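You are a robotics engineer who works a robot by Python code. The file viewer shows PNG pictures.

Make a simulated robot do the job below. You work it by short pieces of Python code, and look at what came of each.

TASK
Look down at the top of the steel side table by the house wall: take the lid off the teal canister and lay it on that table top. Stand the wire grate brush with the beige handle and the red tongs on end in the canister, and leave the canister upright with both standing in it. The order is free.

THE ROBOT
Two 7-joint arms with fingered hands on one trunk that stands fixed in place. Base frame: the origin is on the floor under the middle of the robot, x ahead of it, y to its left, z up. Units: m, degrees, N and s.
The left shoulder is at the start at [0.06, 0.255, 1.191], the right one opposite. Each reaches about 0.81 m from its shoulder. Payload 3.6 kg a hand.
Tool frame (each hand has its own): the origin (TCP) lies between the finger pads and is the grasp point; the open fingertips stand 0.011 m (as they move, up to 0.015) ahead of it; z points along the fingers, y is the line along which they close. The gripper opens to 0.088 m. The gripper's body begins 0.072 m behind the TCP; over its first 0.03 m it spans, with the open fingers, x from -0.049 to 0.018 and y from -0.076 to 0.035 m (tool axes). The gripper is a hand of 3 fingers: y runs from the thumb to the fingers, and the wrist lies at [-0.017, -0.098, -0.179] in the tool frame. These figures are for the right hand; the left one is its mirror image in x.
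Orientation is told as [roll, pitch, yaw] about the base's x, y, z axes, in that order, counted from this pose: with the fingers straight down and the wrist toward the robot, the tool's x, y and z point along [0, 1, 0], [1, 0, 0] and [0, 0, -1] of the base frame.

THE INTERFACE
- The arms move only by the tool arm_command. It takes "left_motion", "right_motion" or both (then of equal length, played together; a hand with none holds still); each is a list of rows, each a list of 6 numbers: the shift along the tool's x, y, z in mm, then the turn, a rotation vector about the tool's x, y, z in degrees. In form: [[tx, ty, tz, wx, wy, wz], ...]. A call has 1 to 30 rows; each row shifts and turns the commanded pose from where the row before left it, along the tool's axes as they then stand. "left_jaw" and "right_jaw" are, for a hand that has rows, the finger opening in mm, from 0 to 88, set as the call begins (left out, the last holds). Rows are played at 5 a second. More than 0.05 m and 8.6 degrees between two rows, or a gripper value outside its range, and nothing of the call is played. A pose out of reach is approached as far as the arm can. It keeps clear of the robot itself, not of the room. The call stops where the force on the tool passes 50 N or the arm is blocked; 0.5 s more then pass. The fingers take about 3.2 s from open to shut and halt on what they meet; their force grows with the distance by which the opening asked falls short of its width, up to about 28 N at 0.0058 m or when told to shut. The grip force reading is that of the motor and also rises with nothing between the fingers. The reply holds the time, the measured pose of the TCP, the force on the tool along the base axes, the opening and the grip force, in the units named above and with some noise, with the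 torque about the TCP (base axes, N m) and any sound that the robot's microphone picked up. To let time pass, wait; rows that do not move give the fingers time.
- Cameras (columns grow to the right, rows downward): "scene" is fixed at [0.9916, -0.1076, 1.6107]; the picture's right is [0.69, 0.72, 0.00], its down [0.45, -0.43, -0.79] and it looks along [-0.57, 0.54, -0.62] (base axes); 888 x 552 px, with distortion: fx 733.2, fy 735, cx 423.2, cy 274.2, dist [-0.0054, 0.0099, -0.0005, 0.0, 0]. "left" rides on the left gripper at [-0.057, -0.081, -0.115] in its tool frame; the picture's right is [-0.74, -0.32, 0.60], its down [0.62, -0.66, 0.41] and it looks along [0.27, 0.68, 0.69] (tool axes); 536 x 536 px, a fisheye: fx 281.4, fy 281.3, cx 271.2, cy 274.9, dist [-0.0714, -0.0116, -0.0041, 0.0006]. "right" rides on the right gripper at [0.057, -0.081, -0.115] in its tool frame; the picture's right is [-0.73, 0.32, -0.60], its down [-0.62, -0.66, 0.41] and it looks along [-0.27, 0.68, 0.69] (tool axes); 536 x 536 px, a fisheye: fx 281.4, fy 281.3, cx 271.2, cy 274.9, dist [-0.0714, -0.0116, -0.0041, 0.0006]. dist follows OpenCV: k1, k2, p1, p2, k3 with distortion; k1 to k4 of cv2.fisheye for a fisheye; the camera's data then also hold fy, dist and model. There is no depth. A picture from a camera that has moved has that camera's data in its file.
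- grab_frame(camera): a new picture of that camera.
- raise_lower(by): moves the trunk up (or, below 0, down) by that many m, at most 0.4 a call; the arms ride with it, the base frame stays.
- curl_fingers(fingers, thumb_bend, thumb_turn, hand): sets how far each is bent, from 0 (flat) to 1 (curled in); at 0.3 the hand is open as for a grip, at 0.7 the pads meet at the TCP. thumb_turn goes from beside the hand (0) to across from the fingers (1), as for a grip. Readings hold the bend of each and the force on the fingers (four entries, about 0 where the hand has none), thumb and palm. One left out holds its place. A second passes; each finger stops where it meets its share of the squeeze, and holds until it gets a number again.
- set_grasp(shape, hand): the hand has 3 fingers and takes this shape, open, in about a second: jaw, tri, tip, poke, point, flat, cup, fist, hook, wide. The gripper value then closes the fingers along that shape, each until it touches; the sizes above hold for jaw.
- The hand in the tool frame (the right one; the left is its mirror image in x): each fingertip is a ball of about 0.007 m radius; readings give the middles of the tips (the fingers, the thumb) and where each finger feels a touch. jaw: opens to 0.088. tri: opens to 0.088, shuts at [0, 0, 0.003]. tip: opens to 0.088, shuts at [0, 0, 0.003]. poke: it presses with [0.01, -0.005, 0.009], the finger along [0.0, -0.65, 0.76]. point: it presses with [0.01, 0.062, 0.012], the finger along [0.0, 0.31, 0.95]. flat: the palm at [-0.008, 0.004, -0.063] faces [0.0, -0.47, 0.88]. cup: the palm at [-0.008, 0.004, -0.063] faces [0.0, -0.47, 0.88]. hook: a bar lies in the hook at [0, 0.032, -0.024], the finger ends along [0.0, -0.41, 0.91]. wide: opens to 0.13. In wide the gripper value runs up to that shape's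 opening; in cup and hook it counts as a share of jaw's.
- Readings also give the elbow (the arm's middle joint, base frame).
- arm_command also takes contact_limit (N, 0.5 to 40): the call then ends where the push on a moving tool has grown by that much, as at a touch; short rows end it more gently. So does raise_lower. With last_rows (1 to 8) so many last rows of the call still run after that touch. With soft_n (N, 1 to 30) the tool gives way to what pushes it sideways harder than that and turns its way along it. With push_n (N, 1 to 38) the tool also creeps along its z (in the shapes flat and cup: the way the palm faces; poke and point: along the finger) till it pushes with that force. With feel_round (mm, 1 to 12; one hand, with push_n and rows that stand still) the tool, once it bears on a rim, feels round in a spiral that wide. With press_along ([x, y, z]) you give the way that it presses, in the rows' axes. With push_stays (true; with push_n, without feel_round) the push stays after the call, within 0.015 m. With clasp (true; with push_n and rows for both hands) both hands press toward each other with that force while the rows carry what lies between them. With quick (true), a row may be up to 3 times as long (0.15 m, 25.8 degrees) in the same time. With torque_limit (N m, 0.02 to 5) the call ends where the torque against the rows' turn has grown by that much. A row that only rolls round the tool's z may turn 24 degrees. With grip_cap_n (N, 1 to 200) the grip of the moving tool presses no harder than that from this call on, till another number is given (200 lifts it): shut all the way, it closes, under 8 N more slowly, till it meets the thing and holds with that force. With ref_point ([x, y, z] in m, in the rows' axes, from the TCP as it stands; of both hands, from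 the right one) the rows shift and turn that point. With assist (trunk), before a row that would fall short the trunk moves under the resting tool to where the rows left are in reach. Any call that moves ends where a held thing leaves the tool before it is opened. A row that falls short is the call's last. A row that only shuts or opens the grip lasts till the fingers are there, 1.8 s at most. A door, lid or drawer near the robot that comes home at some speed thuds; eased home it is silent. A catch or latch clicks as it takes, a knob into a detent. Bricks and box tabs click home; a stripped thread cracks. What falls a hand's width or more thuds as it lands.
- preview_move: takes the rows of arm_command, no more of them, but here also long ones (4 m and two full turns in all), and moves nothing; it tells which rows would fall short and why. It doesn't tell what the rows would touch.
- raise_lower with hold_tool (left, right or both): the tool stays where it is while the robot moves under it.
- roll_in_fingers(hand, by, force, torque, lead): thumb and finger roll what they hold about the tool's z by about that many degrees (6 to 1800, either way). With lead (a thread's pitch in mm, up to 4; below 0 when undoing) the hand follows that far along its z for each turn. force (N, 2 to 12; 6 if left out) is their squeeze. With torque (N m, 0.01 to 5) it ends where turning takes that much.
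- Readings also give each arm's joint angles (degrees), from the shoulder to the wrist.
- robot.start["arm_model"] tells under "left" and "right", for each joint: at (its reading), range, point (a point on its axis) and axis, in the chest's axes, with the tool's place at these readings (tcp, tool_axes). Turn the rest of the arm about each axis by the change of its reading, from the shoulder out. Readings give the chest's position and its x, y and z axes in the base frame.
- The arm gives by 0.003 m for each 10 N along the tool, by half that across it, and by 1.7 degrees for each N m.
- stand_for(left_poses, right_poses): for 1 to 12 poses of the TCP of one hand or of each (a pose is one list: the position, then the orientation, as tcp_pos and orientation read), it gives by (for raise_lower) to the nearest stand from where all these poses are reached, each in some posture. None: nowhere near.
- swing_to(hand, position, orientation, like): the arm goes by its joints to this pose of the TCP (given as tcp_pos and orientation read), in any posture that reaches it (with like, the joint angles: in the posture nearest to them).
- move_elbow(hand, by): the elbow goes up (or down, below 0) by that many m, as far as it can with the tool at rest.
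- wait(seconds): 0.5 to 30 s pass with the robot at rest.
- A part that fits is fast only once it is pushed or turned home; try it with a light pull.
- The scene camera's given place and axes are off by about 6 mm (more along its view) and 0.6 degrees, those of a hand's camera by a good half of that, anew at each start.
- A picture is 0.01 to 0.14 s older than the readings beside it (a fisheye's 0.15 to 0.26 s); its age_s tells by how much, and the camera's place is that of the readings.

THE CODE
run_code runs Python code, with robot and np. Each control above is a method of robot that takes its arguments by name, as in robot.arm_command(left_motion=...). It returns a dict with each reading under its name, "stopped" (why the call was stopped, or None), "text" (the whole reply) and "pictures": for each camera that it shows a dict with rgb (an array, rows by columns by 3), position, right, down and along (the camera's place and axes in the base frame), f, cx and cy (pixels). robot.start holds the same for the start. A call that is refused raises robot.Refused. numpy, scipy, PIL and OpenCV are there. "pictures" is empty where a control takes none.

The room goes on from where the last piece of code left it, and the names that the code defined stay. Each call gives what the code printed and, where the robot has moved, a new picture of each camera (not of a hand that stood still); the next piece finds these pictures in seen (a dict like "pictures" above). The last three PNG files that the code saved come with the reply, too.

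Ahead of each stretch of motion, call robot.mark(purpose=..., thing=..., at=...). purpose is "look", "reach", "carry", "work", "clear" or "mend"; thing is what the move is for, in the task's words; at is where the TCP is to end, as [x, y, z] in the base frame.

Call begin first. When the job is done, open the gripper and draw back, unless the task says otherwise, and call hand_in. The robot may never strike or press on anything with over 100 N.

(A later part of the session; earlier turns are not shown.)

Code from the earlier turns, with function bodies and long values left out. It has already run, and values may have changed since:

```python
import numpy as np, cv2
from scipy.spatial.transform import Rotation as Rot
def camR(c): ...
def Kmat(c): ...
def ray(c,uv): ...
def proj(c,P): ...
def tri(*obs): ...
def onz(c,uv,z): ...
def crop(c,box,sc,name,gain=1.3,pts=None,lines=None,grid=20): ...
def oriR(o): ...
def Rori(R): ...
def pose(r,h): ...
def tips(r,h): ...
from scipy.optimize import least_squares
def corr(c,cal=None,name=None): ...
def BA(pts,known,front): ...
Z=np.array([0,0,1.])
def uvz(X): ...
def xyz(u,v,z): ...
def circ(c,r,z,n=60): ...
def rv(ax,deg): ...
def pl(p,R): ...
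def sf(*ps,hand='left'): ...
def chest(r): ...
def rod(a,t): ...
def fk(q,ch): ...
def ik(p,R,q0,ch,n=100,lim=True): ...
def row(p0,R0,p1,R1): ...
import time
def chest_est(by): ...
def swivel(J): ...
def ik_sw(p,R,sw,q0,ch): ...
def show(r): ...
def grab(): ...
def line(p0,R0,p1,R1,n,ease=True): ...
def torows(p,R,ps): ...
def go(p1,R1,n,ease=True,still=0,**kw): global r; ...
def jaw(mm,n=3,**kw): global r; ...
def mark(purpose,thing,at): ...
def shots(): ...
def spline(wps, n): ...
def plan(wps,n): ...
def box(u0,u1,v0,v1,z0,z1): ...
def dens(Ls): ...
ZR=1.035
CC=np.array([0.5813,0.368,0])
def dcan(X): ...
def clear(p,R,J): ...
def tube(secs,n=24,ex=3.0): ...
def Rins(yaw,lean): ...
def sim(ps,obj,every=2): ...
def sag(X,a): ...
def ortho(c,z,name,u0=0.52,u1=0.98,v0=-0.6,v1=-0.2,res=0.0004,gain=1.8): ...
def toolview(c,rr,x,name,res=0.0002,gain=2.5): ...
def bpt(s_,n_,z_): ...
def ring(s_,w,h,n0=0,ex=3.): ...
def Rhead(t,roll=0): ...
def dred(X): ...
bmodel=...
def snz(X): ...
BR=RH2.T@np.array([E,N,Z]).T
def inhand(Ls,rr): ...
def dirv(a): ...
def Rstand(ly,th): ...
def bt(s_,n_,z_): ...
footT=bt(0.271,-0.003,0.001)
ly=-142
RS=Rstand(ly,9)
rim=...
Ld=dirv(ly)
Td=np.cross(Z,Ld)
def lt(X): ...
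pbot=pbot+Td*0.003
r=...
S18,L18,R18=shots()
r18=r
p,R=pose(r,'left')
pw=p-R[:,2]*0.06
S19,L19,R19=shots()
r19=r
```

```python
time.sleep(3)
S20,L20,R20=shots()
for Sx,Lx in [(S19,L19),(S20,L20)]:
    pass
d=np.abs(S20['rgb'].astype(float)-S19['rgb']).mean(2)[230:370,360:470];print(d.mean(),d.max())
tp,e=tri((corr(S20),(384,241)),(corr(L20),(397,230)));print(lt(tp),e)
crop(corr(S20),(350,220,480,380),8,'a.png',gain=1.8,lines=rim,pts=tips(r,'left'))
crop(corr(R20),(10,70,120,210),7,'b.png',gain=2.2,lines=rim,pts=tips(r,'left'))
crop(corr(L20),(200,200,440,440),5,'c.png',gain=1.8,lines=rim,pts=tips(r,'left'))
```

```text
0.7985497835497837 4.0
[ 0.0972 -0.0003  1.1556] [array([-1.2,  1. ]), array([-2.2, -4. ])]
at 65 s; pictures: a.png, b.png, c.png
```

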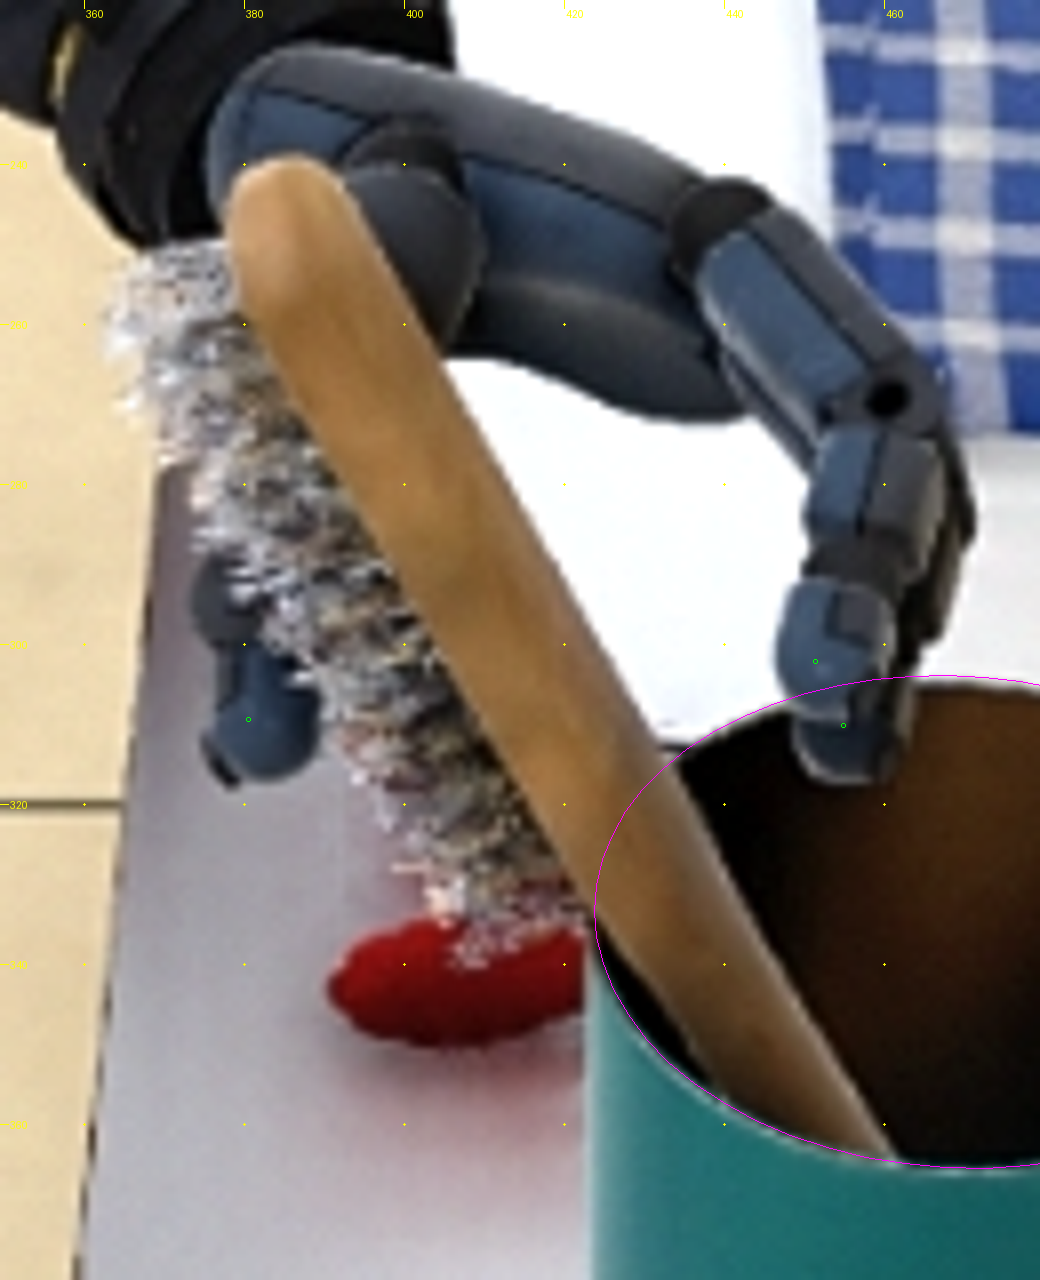

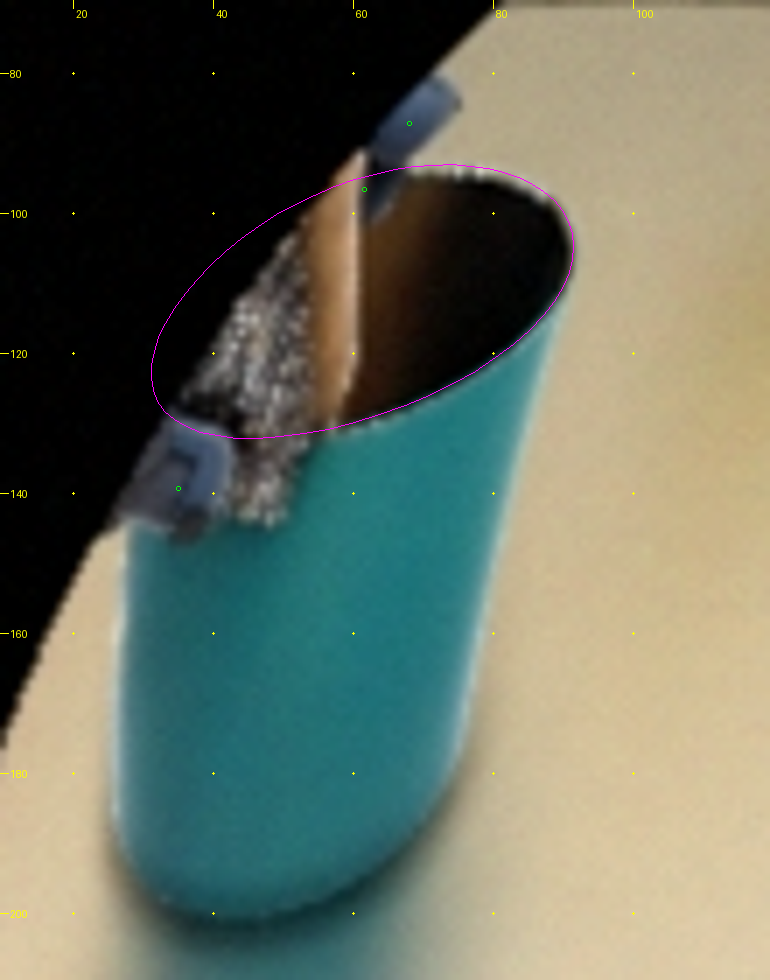

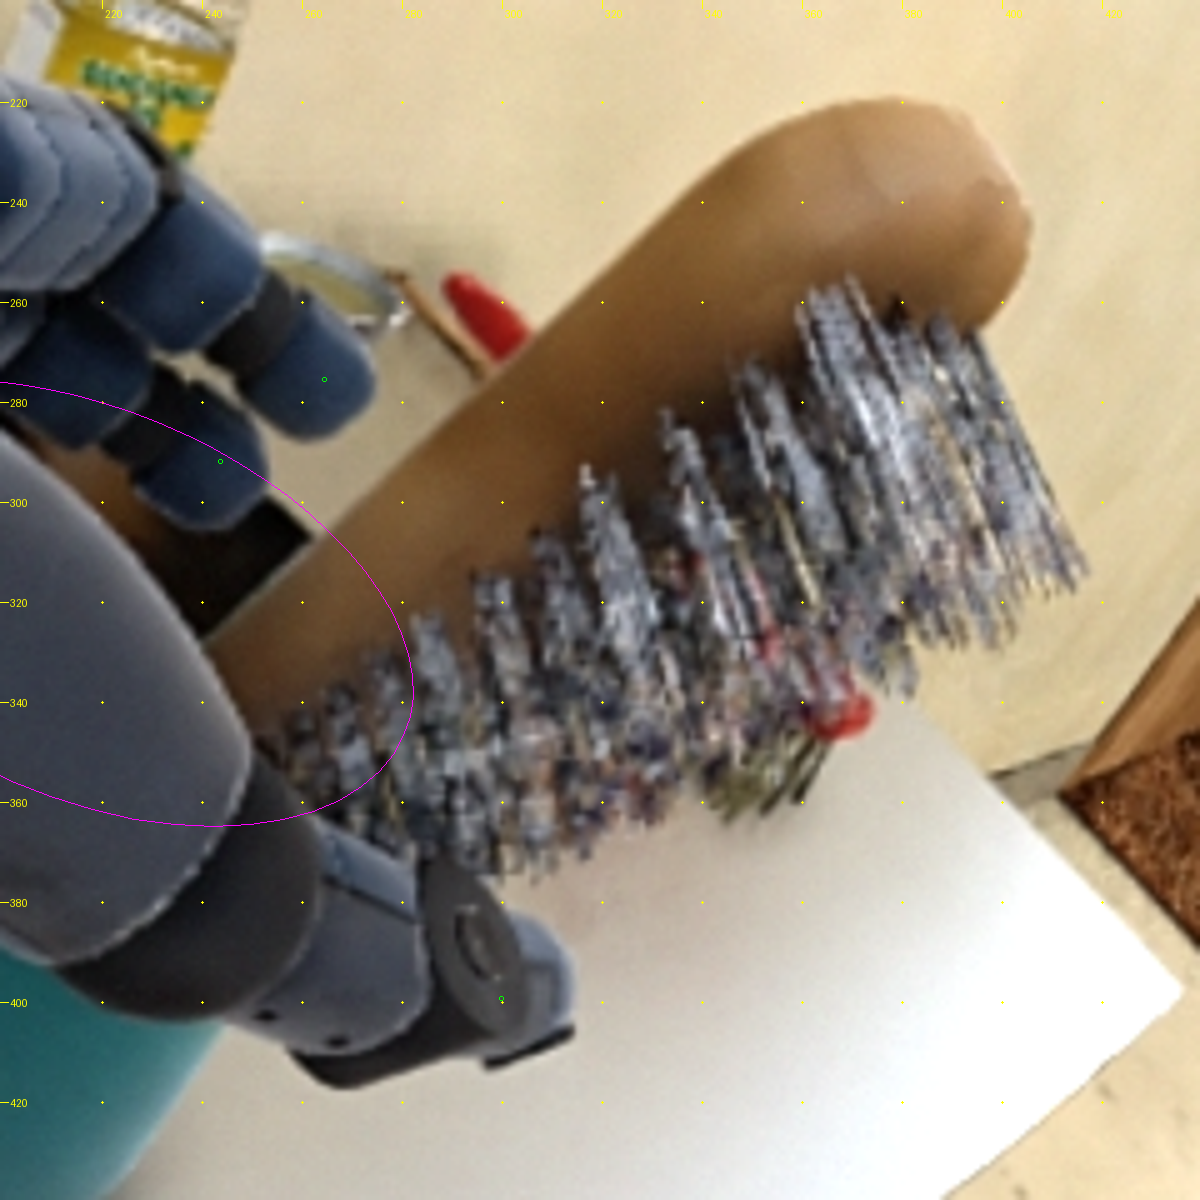

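```python
print(r19.get('left_touch'))
r=robot.wait(seconds=1.5);show(r);print(r.get('left_touch'),r.get('left_mean force'),r['left_fingertips'])
S21,L21,R21=shots()
for a,b in [(S21,S20),(L21,L20)]:
    d=np.abs(a['rgb'].astype(float)-b['rgb']).mean(2)[230:370,360:470];print(d.mean(),d.max())
crop(corr(S21),(350,220,480,380),8,'a.png',gain=1.8,lines=rim,pts=tips(r,'left'))
```

```text
None
stop None t 66.9 p [0.5349, 0.3302, 1.0723] uv [ 0.611  -0.1479  1.0723] o [-68.3, -9.2, 39.6] 
 F [-0.7, 0.6, -0.3] M [-0.01, 0.03, 0.01] gap 0.0685 gf 0.0 [0.0, 0.0, 0.0, 0.1, 0.2, 0.1] 
 q [134.2, 94.3, -93.1, 136.8, 54.4, -46.0, 119.7] el [0.1322, 0.5677, 1.0092] chest [0.1084, 0.0021, 1.0128]
None [-0.43, 0.14, -0.39] [[-0.0096, 0.0405, 0.0042], [0.0092, 0.0415, 0.0044], [0.0, -0.0432, 0.0028]]
1.4582900432900432 44.333333333333336
10.269112554112555 65.66666666666667
at 67 s; pictures: scene, a.png
```

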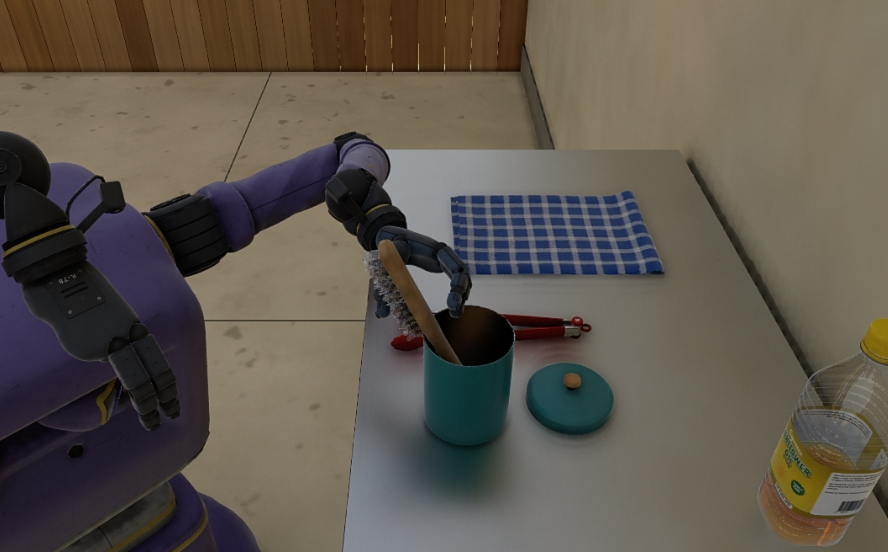

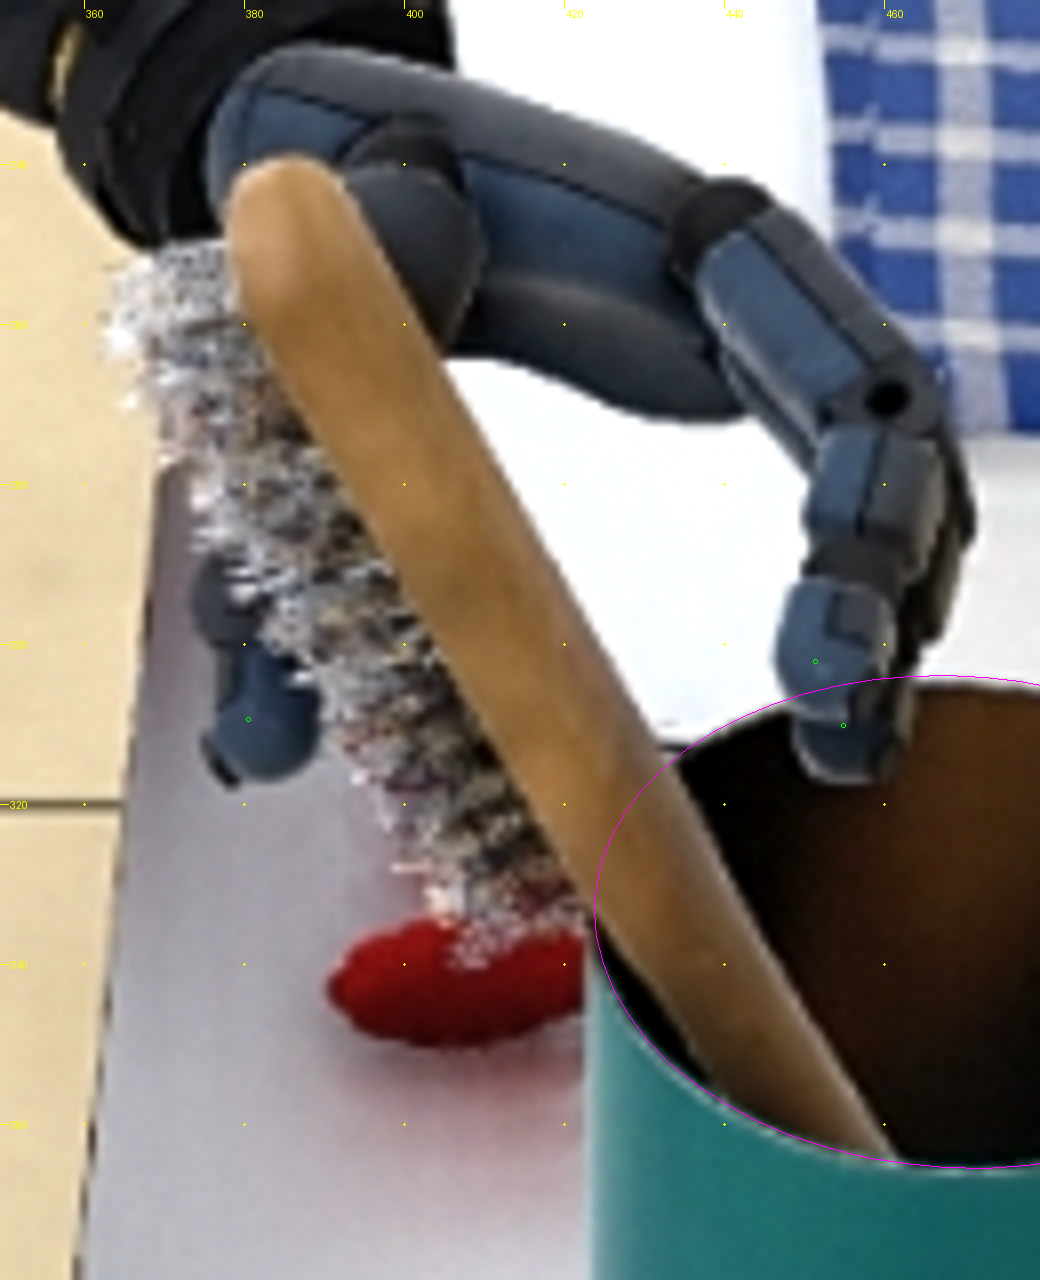

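```python
g=robot.grab_frame(camera='scene');print(g.keys())
if 'left_finger forces' in g:
    A_=[robot.grab_frame(camera='scene') for i in range(15)]
else:
    A_=[robot.wait(seconds=0.5) for i in range(4)]; r=A_[-1]
print(np.array([a['left_finger forces'] for a in A_]));print(np.mean([a.get('left_mean force',a['left_force']) for a in A_],0))
```

```text
dict_keys(['stopped', 'text', 'taken', 'pictures'])
[[0.  0.  0.1 0.1 0.2 0. ]
 [0.  0.  0.  0.  0.1 0. ]
 [0.  0.1 0.  0.  0.2 0. ]
 [0.  0.  0.  0.  0.2 0. ]]
[-0.0625  0.005  -0.1675]
at 69 s; pictures: scene
```

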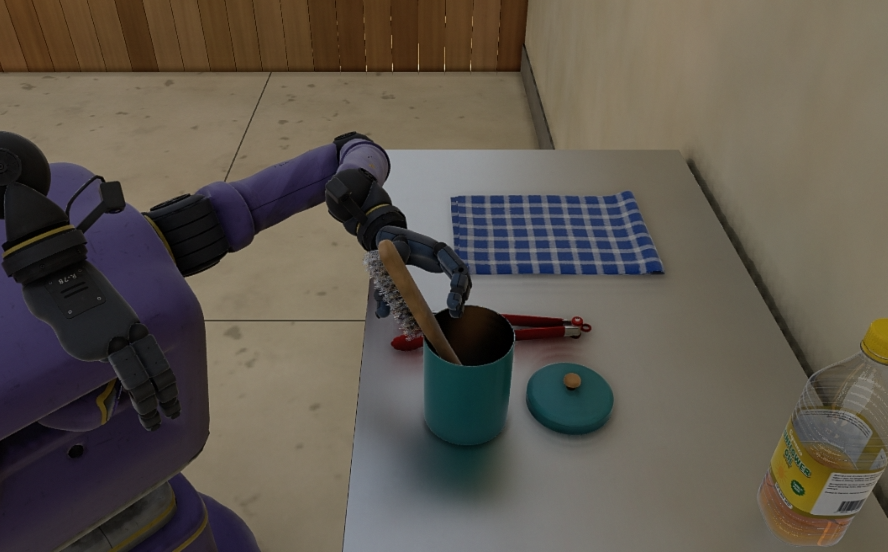

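```python
def wring(s_,w,h,n0=0,ex=3.):
    t=np.linspace(0,2*np.pi,25);c,si=np.cos(t),np.sin(t)
    return np.c_[np.full(25,s_),n0+h/2*np.sign(c)*abs(c)**(2/ex),w/2*np.sign(si)*abs(si)**(2/ex)]
HEAD=np.concatenate([wring(0,0.008,0.007),wring(0.002,0.015,0.010),wring(0.006,0.022,0.012),wring(0.014,0.028,0.0135),wring(0.06,0.028,0.0135),wring(0.122,0.028,0.0135)])
HANDLE=np.concatenate([wring(0.15,0.0175,0.0145,-0.0005),wring(0.2,0.018,0.015,-0.0015),wring(0.262,0.0195,0.016,-0.003),wring(0.271,0.008,0.009,-0.003)])
BRIS=np.array([[s_,n_,z_] for s_ in np.linspace(0.011,0.127,30) for n_ in np.linspace(0.006,0.0295,8) for z_ in (-0.01,0,0.01)])
def sil(c,X,uv): 
    h=cv2.convexHull(proj(c,X).astype(np.float64).astype(np.float32),returnPoints=False)[:,0]; Q=proj(c,X)[h]; D_=np.roll(Q,-1,0)-Q
    n=np.c_[D_[:,1],-D_[:,0]];n/=np.linalg.norm(n,axis=1)[:,None]+1e-12
    if ((Q.mean(0)-Q)*n).sum(1).mean()>0:n=-n
    return np.array([((np.array(u)-Q)*n).sum(1).max() for u in uv])
def fitbrush(O,Rb,obs):
    def f(x):
        R_=Rot.from_rotvec(x[3:]).as_matrix()@Rb;O_=O+x[:3]
        return np.concatenate([sil(c,O_+M@R_.T,uv)*w for c,M,uv,w in obs]+[x[:3]/0.02,x[3:]/0.15])
    o=least_squares(f,np.zeros(6),x_scale=[.01]*3+[.1]*3,diff_step=None);print(np.round(o.fun,1))
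    return O+o.x[:3],Rot.from_rotvec(o.x[3:]).as_matrix()@Rb
cs,cl,cr=corr(S21),corr(L21),corr(R21)
obs=[(cs,HEAD,[(395,246.5),(410,274.5),(430,311),(381,262),(393,284.5),(410,312),(386,238.7)],1),(cs,HANDLE,[(452,350),(460,363.5),(440,357.5)],1),
     (cl,HEAD,[(340,236.5),(300,273.5),(262,307),(378,219),(398,230),(405.5,246)],0.5),(cr,HEAD,[(61.3,100),(60.8,116)],0.5)]
Ob,Rb=fitbrush(tp,Rstand(ly,23.6)@BR,obs)
def bdesc(Ob,Rb):
    print('top',lt(Ob),'foot',lt(Ob+Rb@[0.271,-0.003,0]),'hook',lt(Ob+Rb@[0.127,0.0065,0]),'lean',np.degrees(np.arcsin([-Rb[:,0]@Ld,-Rb[:,0]@Td])),'roll',np.degrees(np.arcsin(Rb[:,1]@Td)))
bdesc(Ob,Rb);print((tips(r,'left')-Ob)@Rb)
def bl(Ob,Rb): return [Ob+M@Rb.T for M in [wring(0.014,0.028,0.0135),wring(0.068,0.028,0.0135),wring(0.122,0.028,0.0135),wring(0.16,0.0175,0.0145),wring(0.262,0.0195,0.016,-0.003)]+dens([np.array([[0.011,0.0295,0.01],[0.127,0.0295,0.01],[0.127,0.0295,-0.01],[0.011,0.0295,-0.01],[0.011,0.0295,0.01]])])]
crop(cs,(350,220,520,450),5,'a.png',gain=1.8,lines=rim+bl(Ob,Rb))
crop(cl,(200,200,440,440),4,'c.png',gain=1.8,lines=rim+bl(Ob,Rb))
```

```text
[ 0.4 -0.3 -0.8  0.1  1.   0.2  0.2 -0.  -0.2 -0.7 -0.2  0.1  1.   0.5 -0.6  0.2  0.6  0.4 -0.2  0.  -0.1  0.2 -0.3 -0.9]
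top [ 0.1001 -0.0027  1.1544] foot [-0.0226  0.0153  0.9134] hook [0.0496 0.0048 1.0379] lean [26.2998 -3.7212] roll -6.862931751711733
[[ 0.0969 -0.0409  0.0009]
 [ 0.1134 -0.0356  0.0083]
 [ 0.08    0.0412 -0.0075]]
at 69 s; pictures: a.png, c.png
```

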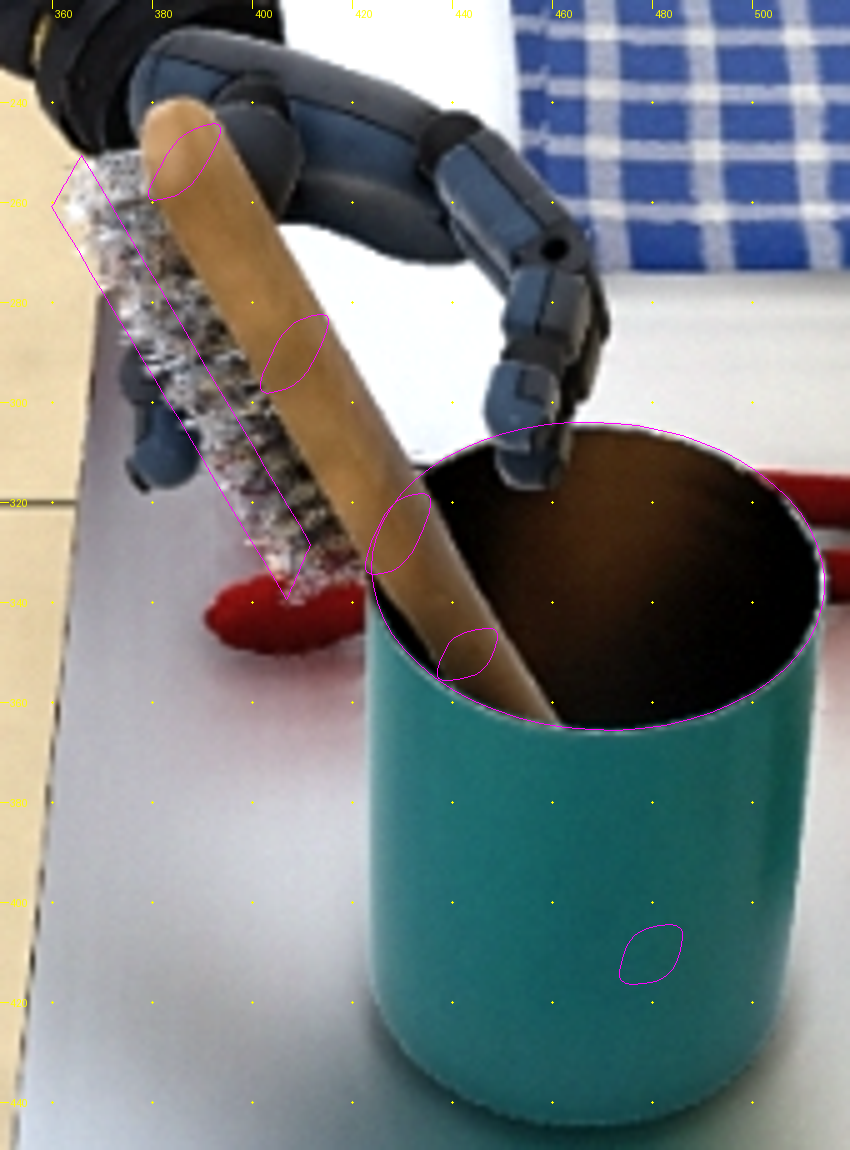

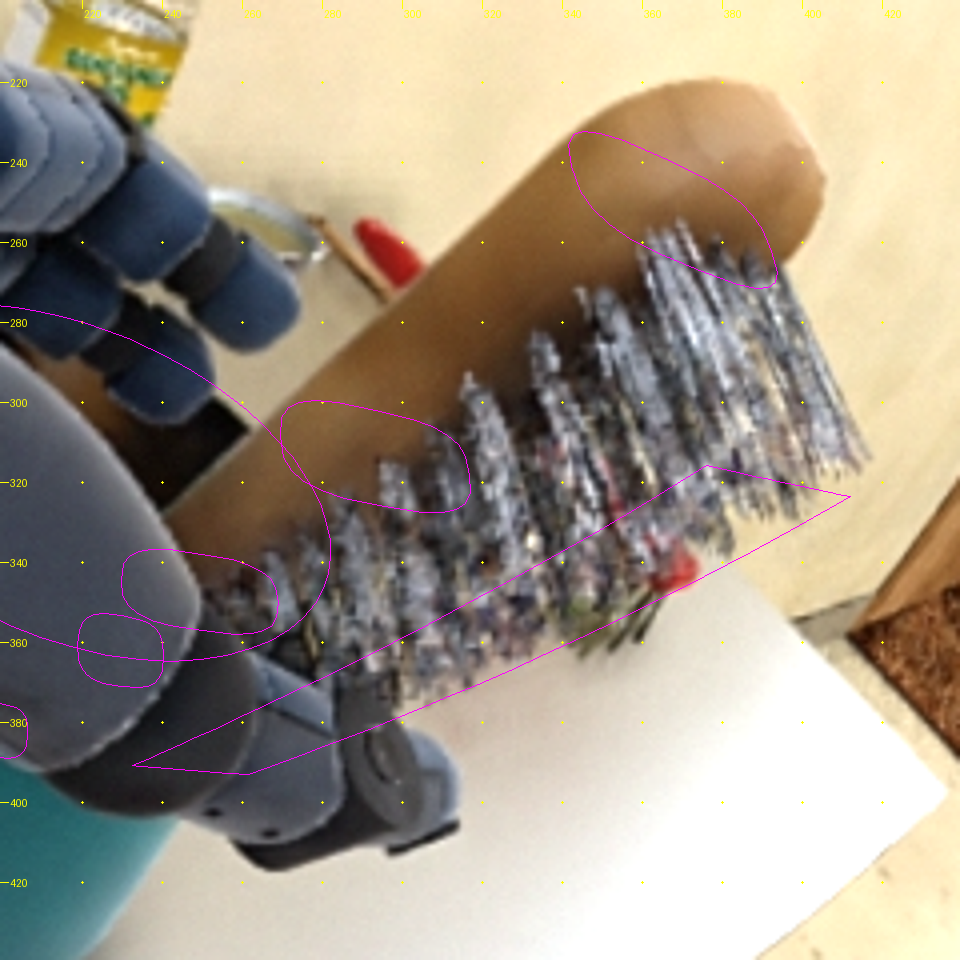

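```python
obs2=obs+[(cl,BRIS,[(416.5,314),(400,329),(318,371),(402,280)],0.5),(cs,BRIS,[(363,261),(399,326),(408,340),(371,250)],0.7),(cr,BRIS,[(50,143.5)],0.5)]
def fitbrush(O,Rb,obs,extra=lambda O,R:[]):
    def f(x):
        R_=Rot.from_rotvec(x[3:]).as_matrix()@Rb;O_=O+x[:3]
        return np.concatenate([sil(c,O_+M@R_.T,uv)*w for c,M,uv,w in obs]+[extra(O_,R_),x[:3]/0.02,x[3:]/0.15])
    o=least_squares(f,np.zeros(6),x_scale=[.01]*3+[.1]*3);print(np.round(o.fun,1))
    return O+o.x[:3],Rot.from_rotvec(o.x[3:]).as_matrix()@Rb
Ob,Rb=fitbrush(tp,Rstand(ly,24.5)@BR,obs2,lambda O,R:[((O+R@[0.127,0.0065,0])[2]-1.0355)/0.0015])
bdesc(Ob,Rb);print((tips(r,'left')-Ob)@Rb, Rb[:,2]@Td)
crop(cs,(350,220,520,450),5,'a.png',gain=1.8,lines=rim+bl(Ob,Rb))
crop(cl,(200,200,440,440),4,'c.png',gain=1.8,lines=rim+bl(Ob,Rb))
crop(cr,(10,70,120,210),7,'b.png',gain=2.2,lines=rim+bl(Ob,Rb),pts=tips(r,'left'))
```

```text
[ 0.4 -0.1 -0.5  0.8  1.7  0.7  0.9  0.2  0.1 -0.6  0.5  0.6  1.2  0.3 -1.1  0.2  0.3  0.6  1.3  0.2  0.2  0.1 -1.2 -0.4  0.2  0.2  1.1  1.2 -0.1 -0.  -0.
  0.  -0.1 -0.4]
top [ 0.0987 -0.0006  1.1548] foot [-0.0202  0.0101  0.9115] hook [0.0501 0.004  1.0373] lean [25.3767 -2.2278] roll -3.0236226523243417
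[[ 0.0957 -0.041  -0.0023]
 [ 0.1125 -0.0365  0.005 ]
 [ 0.0803  0.0418 -0.0047]] -0.9978510183300726
at 69 s; pictures: a.png, c.png, b.png
```

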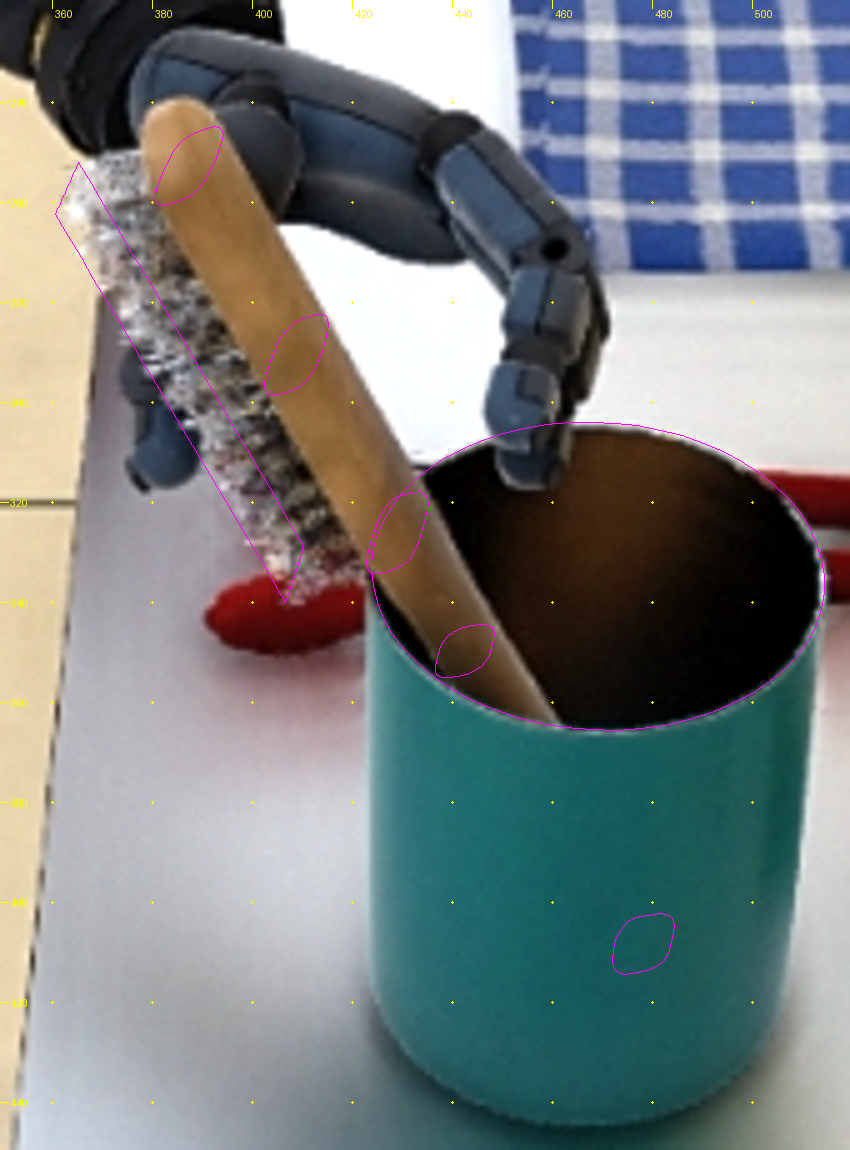

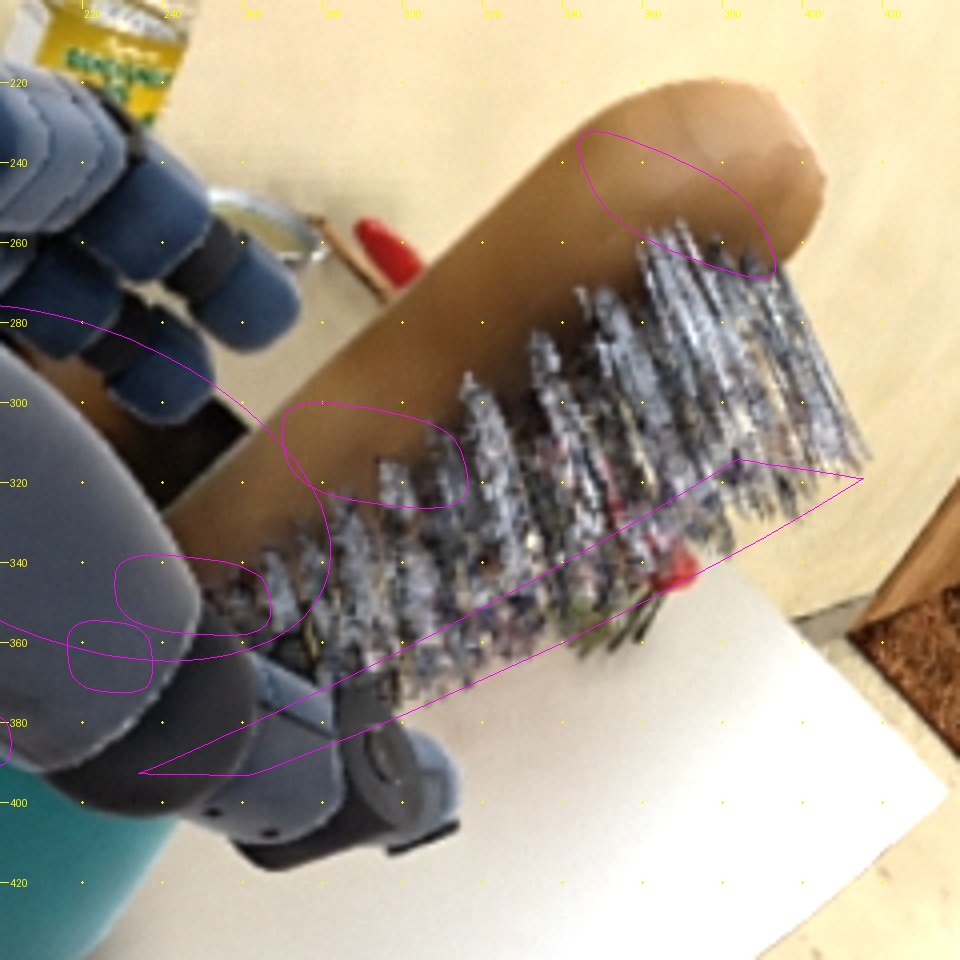

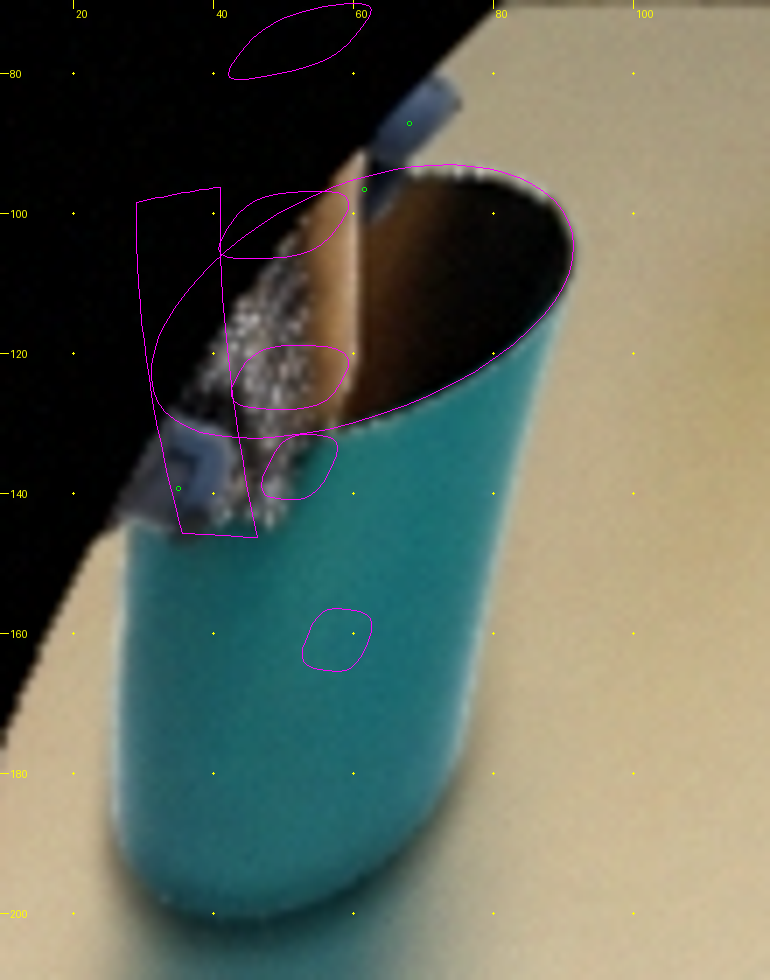

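```python
hook=Ob+Rb@[0.127,0.0065,0]
Rb1=rv(Td,-2)@Rb; Ob1=hook-Rb1@[0.127,0.0065,0]; bdesc(Ob1,Rb1)
Rg=Rb1@BR.T; pgr=Ob1+Rb1@[0.080,0.0115,-0.001]-Rg@[0,-0.001,0.003]
p,R=pose(r,'left'); print(lt(p),lt(pgr))
ps=line(p,R,pgr,Rg,6,ease=False); rows=torows(p,R,ps)
print(robot.preview_move(left_motion=rows)['text']); sim(ps,np.array([[0,-0.03,0.002]]),2)
for (pp,RR),g_ in zip(ps,np.linspace(0.0432,0.024,7)[1:]): print((pp+RR@[0,-g_,0.002]-Ob)@Rb,(pp+RR@[0.01,g_-0.002,0.003]-Ob)@Rb)
ALL=np.r_[HEAD,HANDLE,BRIS]
def rest(ly_,th,rw=0.0505):
    R_=Rstand(ly_,th)@BR; X=ALL@R_.T; O=CC+Z*(0.9005-X[:,2].min()); L_=dirv(ly_)
    Hx=HANDLE@R_.T; O=O+L_*(-np.sqrt(rw**2-(Hx@np.cross(Z,L_))**2)-Hx@L_).max()
    X=O+BRIS@R_.T; m=X[:,2]<ZR; return O,R_,np.linalg.norm((X[m]-CC)[:,:2],axis=1).max(),X[:,2].min()
for th in [22,23,24,25,26]: print(th,rest(ly,th)[2:])
```

```text
top [ 0.0945 -0.0006  1.1564] foot [-0.0158  0.0101  0.9091] hook [0.0501 0.004  1.0373] lean [23.3786 -2.2278] roll -3.0236226523243435
[0.0598 0.0012 1.0723] [0.0728 0.0001 1.0798]
every row is in reach
left fingertips at the last pose, as now bent (base frame): [[0.556, 0.338, 1.104], [0.559, 0.348, 1.086], [0.496, 0.298, 1.061]]
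[ 0.607 -0.147  1.075] [134.  95. -94. 138.  49. -43. 120.] 0.0 sw -13 elz 1.007 [171.  84. 166.  46.] obj 51 168
[ 0.602 -0.146  1.077] [133.  97. -95. 139.  44. -39. 120.] 0.0 sw -13 elz 1.003 [172.  86. 168.  49.] obj 54 168
[ 0.598 -0.145  1.08 ] [133.  98. -96. 140.  38. -36. 121.] 0.0 sw -12 elz 0.999 [172.  87. 171.  53.] obj 57 168
[ 0.0804  0.0406 -0.0033] [ 0.1082 -0.0324  0.0059]
[ 0.0806  0.0393 -0.0026] [ 0.104  -0.0287  0.0053]
[ 0.0805  0.0378 -0.0021] [ 0.1001 -0.0248  0.0048]
[ 0.0802  0.0362 -0.0016] [ 0.0964 -0.0209  0.0043]
[ 0.0797  0.0346 -0.0011] [ 0.093  -0.0168  0.0039]
[ 0.0788  0.0329 -0.0007] [ 0.0898 -0.0127  0.0035]
22 (np.float64(0.04341188738955303), np.float64(1.0235254904419717))
23 (np.float64(0.045622183557563645), np.float64(1.0221122272994516))
24 (np.float64(0.04780960877293237), np.float64(1.020661919894412))
25 (np.float64(0.05162999620590167), np.float64(1.019175010004538))
26 (np.float64(0.053831737608146184), np.float64(1.0176519505569857))
at 69 s; pictures: scene
```

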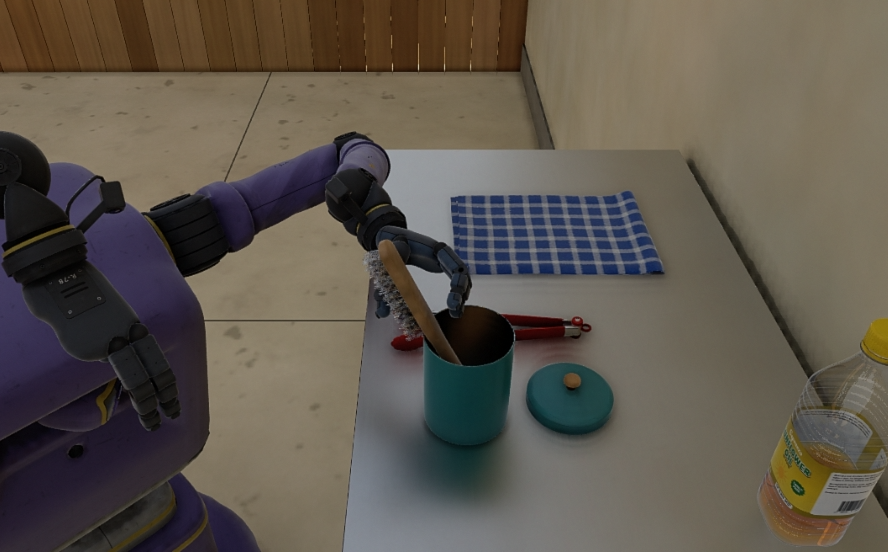

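```python
pgr2=pgr+Z*0.001-Ld*0.0005
mark('mend','wire grate brush with the beige handle',pgr2)
rows=torows(p,R,line(p,R,pgr2,Rg,6,ease=False))+[[0]*6]*3
r=robot.arm_command(left_motion=rows,left_jaw=0,grip_cap_n=16);show(r);print(r.get('left_touch'),r.get('left_mean force'),r['left_fingertips'])
S22,L22,R22=shots(); r22=r
cs,cl,cr=corr(S22),corr(L22),corr(R22)
crop(cs,(350,220,520,450),5,'a.png',gain=1.8,lines=rim+bl(Ob1,Rb1))
crop(cl,(180,170,420,410),4,'c.png',gain=1.8,lines=rim+bl(Ob1,Rb1))
crop(cr,(10,70,120,210),7,'b.png',gain=2.2,lines=rim+bl(Ob1,Rb1),pts=tips(r,'left'))
```

```text
stop None t 71.2 p [0.5249, 0.3237, 1.0803] uv [ 0.5993 -0.1454  1.0803] o [-70.1, -23.9, 37.0] 
 F [0.8, -0.5, -0.1] M [0.01, 0.02, -0.03] gap 0.0289 gf 16.4 [6.0, 7.9, 0.1, 0.0, 13.8, 0.1] 
 q [132.1, 98.1, -95.4, 140.2, 37.1, -35.8, 121.3] el [0.1121, 0.5669, 1.0007] chest [0.1084, 0.0021, 1.0128]
  ["left joints allow a turn about the tool's z of: [50.0, -110.0]"]
[[-0.0099, 0.0156, 0.0045], [0.0099, 0.0152, 0.0038], [-0.0004, -0.0206, 0.0028]] [0.49, 0.1, 0.23] [[-0.0095, 0.02, 0.0023], [0.0104, 0.0194, 0.004], [-0.0002, -0.0266, 0.0024]]
at 71 s; pictures: scene, left, a.png, c.png, b.png
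```

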